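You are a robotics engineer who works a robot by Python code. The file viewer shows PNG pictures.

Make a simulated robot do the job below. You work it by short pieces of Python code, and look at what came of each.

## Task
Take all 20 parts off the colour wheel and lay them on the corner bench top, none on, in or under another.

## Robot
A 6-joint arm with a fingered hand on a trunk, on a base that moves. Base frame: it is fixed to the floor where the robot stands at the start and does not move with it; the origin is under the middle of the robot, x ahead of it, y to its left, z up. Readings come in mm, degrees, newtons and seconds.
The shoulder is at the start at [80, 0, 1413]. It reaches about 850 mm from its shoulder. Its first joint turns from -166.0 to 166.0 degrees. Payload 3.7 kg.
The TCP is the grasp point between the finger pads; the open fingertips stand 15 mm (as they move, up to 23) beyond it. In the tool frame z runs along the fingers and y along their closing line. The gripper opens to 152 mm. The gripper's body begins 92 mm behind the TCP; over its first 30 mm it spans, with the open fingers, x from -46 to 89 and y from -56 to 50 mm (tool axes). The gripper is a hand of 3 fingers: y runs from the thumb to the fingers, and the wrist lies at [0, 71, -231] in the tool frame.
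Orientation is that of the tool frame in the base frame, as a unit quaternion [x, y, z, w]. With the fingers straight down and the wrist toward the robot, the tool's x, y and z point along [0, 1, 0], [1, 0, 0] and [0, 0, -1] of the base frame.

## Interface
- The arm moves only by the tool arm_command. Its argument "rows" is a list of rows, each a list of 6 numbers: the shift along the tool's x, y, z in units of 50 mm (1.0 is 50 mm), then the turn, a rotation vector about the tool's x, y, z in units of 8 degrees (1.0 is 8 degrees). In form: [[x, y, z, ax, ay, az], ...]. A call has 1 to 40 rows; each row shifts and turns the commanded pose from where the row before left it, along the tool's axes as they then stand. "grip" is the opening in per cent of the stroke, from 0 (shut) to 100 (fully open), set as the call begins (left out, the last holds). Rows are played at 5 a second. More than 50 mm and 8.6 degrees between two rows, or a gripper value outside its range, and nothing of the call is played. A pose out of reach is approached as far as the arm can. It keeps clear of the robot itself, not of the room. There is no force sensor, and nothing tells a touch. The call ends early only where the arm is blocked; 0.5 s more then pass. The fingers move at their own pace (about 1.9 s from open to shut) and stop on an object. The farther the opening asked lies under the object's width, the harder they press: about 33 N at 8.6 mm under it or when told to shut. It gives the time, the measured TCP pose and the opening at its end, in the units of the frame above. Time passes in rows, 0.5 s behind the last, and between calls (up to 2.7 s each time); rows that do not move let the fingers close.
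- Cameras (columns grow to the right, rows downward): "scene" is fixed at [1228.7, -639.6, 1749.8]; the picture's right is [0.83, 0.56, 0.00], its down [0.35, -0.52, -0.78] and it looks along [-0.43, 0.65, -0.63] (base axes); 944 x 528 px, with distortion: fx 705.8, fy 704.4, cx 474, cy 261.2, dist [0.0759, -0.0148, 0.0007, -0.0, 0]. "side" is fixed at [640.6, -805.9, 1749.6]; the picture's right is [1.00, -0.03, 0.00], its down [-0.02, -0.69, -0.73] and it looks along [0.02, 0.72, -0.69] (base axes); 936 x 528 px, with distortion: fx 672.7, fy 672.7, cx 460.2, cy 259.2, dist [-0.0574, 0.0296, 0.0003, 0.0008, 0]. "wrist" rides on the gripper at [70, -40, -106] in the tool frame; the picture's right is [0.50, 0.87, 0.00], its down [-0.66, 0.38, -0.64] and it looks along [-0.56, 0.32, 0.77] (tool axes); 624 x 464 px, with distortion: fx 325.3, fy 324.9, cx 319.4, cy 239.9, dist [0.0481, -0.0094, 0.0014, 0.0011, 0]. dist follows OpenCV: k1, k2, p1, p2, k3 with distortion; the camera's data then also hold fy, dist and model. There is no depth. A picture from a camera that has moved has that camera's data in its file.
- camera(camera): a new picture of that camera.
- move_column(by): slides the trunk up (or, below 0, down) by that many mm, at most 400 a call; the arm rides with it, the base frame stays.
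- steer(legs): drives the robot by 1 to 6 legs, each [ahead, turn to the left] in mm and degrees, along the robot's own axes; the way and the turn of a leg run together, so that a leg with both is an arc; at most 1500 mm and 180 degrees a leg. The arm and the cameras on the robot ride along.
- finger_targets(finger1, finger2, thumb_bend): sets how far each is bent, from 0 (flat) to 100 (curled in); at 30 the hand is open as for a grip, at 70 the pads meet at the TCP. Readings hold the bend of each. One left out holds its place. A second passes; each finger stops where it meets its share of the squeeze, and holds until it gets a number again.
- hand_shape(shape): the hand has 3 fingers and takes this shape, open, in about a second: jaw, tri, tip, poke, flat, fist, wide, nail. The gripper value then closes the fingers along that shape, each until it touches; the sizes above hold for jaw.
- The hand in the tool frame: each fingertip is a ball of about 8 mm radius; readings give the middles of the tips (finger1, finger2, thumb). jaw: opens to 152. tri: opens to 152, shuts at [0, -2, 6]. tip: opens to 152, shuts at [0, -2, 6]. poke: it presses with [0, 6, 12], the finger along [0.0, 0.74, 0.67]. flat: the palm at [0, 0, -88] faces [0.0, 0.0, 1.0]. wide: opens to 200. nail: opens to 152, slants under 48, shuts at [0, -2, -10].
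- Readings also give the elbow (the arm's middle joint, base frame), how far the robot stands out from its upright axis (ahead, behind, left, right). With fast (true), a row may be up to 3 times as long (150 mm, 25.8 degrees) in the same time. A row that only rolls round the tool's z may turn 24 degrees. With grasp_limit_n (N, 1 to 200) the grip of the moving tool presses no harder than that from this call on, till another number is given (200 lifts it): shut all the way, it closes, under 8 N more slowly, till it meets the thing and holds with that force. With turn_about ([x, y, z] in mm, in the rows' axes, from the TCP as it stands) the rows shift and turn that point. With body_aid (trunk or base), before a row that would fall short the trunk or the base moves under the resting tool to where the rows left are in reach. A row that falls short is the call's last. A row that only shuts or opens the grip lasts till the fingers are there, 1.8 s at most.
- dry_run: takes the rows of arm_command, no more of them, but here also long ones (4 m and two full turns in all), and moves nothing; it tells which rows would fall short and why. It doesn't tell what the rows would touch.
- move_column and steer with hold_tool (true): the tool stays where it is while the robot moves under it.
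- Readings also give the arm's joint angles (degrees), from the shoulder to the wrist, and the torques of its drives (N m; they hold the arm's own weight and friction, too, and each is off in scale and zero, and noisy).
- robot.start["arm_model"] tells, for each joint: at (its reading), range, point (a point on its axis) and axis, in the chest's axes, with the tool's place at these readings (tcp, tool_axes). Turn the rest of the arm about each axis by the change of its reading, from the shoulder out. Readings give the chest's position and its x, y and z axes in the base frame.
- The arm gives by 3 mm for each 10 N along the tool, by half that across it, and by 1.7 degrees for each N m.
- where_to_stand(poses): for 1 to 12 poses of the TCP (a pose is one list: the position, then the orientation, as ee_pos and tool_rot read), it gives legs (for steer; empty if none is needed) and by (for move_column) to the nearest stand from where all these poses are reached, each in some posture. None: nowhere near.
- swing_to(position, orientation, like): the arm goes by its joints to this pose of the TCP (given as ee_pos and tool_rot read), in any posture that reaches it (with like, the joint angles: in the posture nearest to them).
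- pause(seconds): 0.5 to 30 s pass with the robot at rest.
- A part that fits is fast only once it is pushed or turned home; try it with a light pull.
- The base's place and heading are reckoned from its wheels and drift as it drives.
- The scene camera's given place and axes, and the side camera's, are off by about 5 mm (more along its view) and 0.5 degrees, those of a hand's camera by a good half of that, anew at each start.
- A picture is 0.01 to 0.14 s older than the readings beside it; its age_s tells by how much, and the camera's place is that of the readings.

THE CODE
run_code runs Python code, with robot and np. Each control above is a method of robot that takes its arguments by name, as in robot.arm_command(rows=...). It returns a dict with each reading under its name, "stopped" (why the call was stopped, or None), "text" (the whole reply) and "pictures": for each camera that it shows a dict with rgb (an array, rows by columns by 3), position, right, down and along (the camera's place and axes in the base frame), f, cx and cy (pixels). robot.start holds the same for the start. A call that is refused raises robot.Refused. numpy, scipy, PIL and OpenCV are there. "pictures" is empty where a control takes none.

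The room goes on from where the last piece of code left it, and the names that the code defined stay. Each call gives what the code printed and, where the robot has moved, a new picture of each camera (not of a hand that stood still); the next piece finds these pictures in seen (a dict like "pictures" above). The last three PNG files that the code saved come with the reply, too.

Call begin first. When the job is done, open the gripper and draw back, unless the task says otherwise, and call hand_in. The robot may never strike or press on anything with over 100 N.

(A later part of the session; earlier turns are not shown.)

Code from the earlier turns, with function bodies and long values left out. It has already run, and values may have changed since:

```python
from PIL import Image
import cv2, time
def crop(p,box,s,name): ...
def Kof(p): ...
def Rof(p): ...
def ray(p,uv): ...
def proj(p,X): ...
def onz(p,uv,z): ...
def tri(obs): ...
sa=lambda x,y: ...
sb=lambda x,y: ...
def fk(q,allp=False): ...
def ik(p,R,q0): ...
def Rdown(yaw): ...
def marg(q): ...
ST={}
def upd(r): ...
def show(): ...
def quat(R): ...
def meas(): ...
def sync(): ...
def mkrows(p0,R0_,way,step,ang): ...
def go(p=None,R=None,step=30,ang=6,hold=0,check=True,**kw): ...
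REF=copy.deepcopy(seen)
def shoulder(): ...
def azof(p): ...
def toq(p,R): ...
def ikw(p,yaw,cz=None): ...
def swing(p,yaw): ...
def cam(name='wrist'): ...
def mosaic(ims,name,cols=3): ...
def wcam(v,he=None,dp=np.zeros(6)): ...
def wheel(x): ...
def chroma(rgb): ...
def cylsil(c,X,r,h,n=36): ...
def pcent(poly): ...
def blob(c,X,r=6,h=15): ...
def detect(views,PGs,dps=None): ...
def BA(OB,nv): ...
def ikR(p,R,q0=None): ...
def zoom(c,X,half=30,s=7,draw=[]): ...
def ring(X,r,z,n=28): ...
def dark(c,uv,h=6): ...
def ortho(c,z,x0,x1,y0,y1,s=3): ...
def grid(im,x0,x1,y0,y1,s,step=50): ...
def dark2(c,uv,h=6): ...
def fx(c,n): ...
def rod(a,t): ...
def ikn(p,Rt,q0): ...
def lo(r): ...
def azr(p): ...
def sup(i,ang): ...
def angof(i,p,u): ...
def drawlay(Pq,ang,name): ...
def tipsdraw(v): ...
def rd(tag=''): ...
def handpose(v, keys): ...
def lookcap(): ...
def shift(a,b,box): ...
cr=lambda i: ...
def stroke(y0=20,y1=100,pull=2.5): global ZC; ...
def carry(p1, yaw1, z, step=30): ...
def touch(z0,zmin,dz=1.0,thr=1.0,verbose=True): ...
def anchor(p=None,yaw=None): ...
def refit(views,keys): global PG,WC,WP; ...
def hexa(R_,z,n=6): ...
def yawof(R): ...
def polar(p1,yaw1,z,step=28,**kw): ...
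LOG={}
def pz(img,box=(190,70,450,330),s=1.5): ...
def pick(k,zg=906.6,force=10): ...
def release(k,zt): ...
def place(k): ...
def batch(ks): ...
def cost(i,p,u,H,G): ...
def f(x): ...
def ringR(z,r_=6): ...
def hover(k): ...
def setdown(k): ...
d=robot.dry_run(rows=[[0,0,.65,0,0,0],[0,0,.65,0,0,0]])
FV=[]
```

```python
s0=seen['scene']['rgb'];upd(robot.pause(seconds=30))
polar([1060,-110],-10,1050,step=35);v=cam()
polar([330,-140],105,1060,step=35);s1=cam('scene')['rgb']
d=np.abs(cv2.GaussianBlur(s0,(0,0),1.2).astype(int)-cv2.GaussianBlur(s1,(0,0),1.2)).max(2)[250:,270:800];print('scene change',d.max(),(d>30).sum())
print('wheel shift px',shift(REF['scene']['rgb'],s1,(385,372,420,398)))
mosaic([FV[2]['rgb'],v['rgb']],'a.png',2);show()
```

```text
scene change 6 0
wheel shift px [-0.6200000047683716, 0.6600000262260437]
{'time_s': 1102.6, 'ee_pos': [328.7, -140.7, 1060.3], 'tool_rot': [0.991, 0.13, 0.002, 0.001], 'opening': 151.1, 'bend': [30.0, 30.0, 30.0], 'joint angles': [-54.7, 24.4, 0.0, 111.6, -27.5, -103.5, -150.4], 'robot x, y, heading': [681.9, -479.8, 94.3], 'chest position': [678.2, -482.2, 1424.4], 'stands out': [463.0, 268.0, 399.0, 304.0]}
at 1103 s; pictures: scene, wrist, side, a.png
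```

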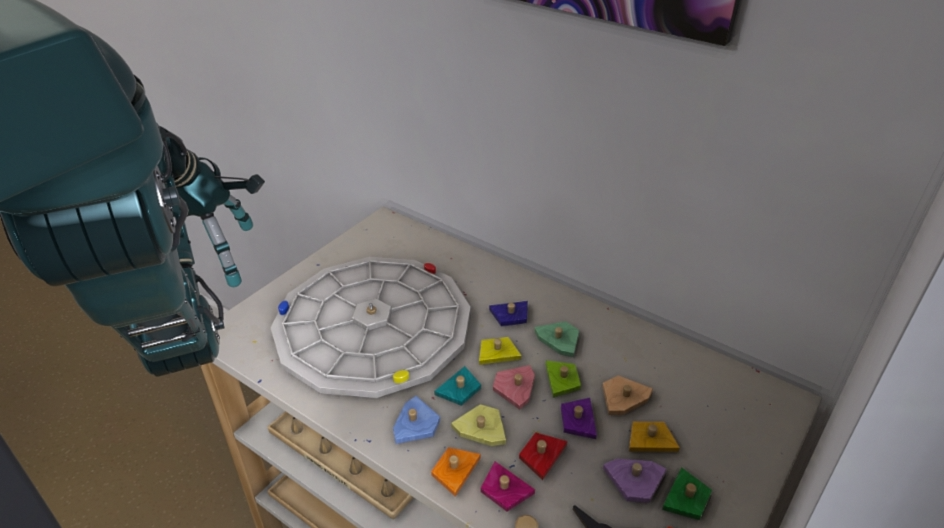

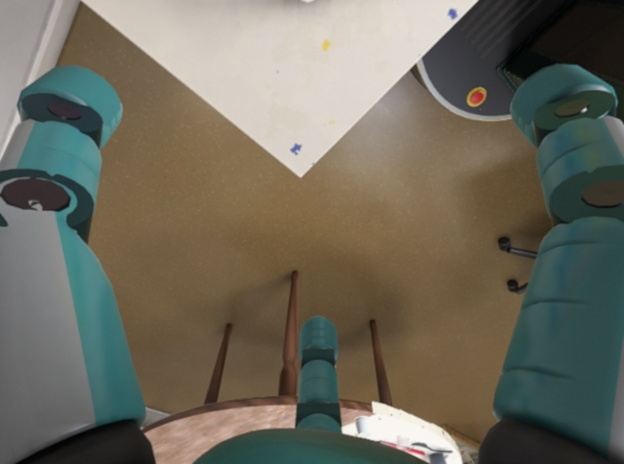

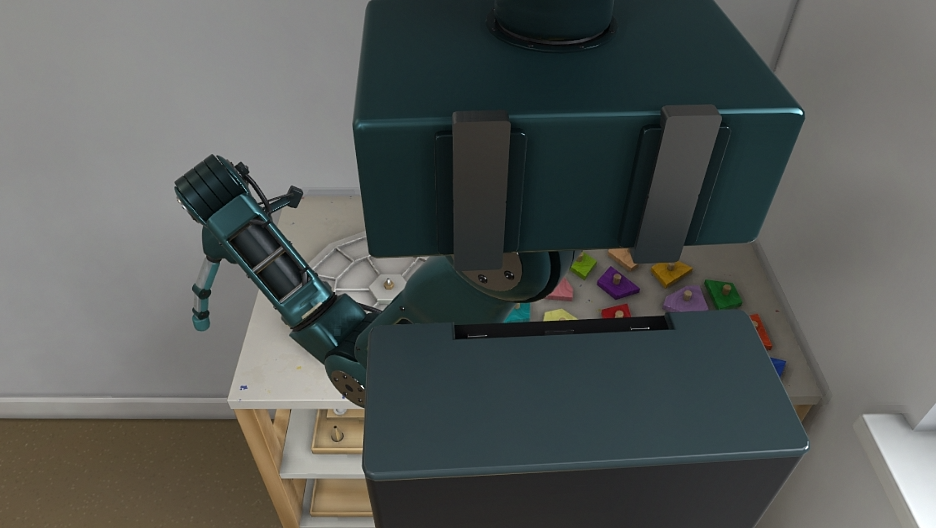

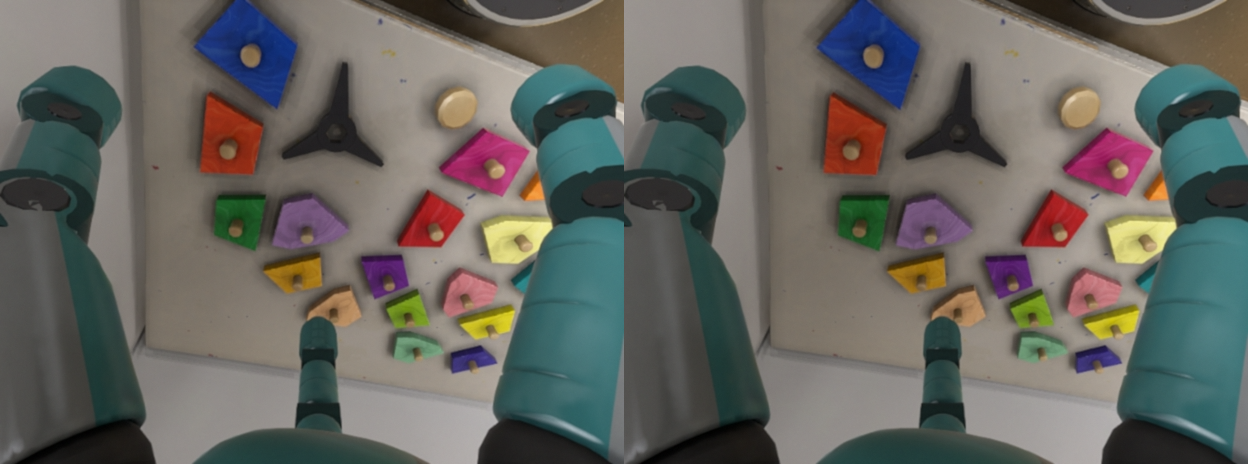

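Request:
hand_in()

```text
Handed in.
```

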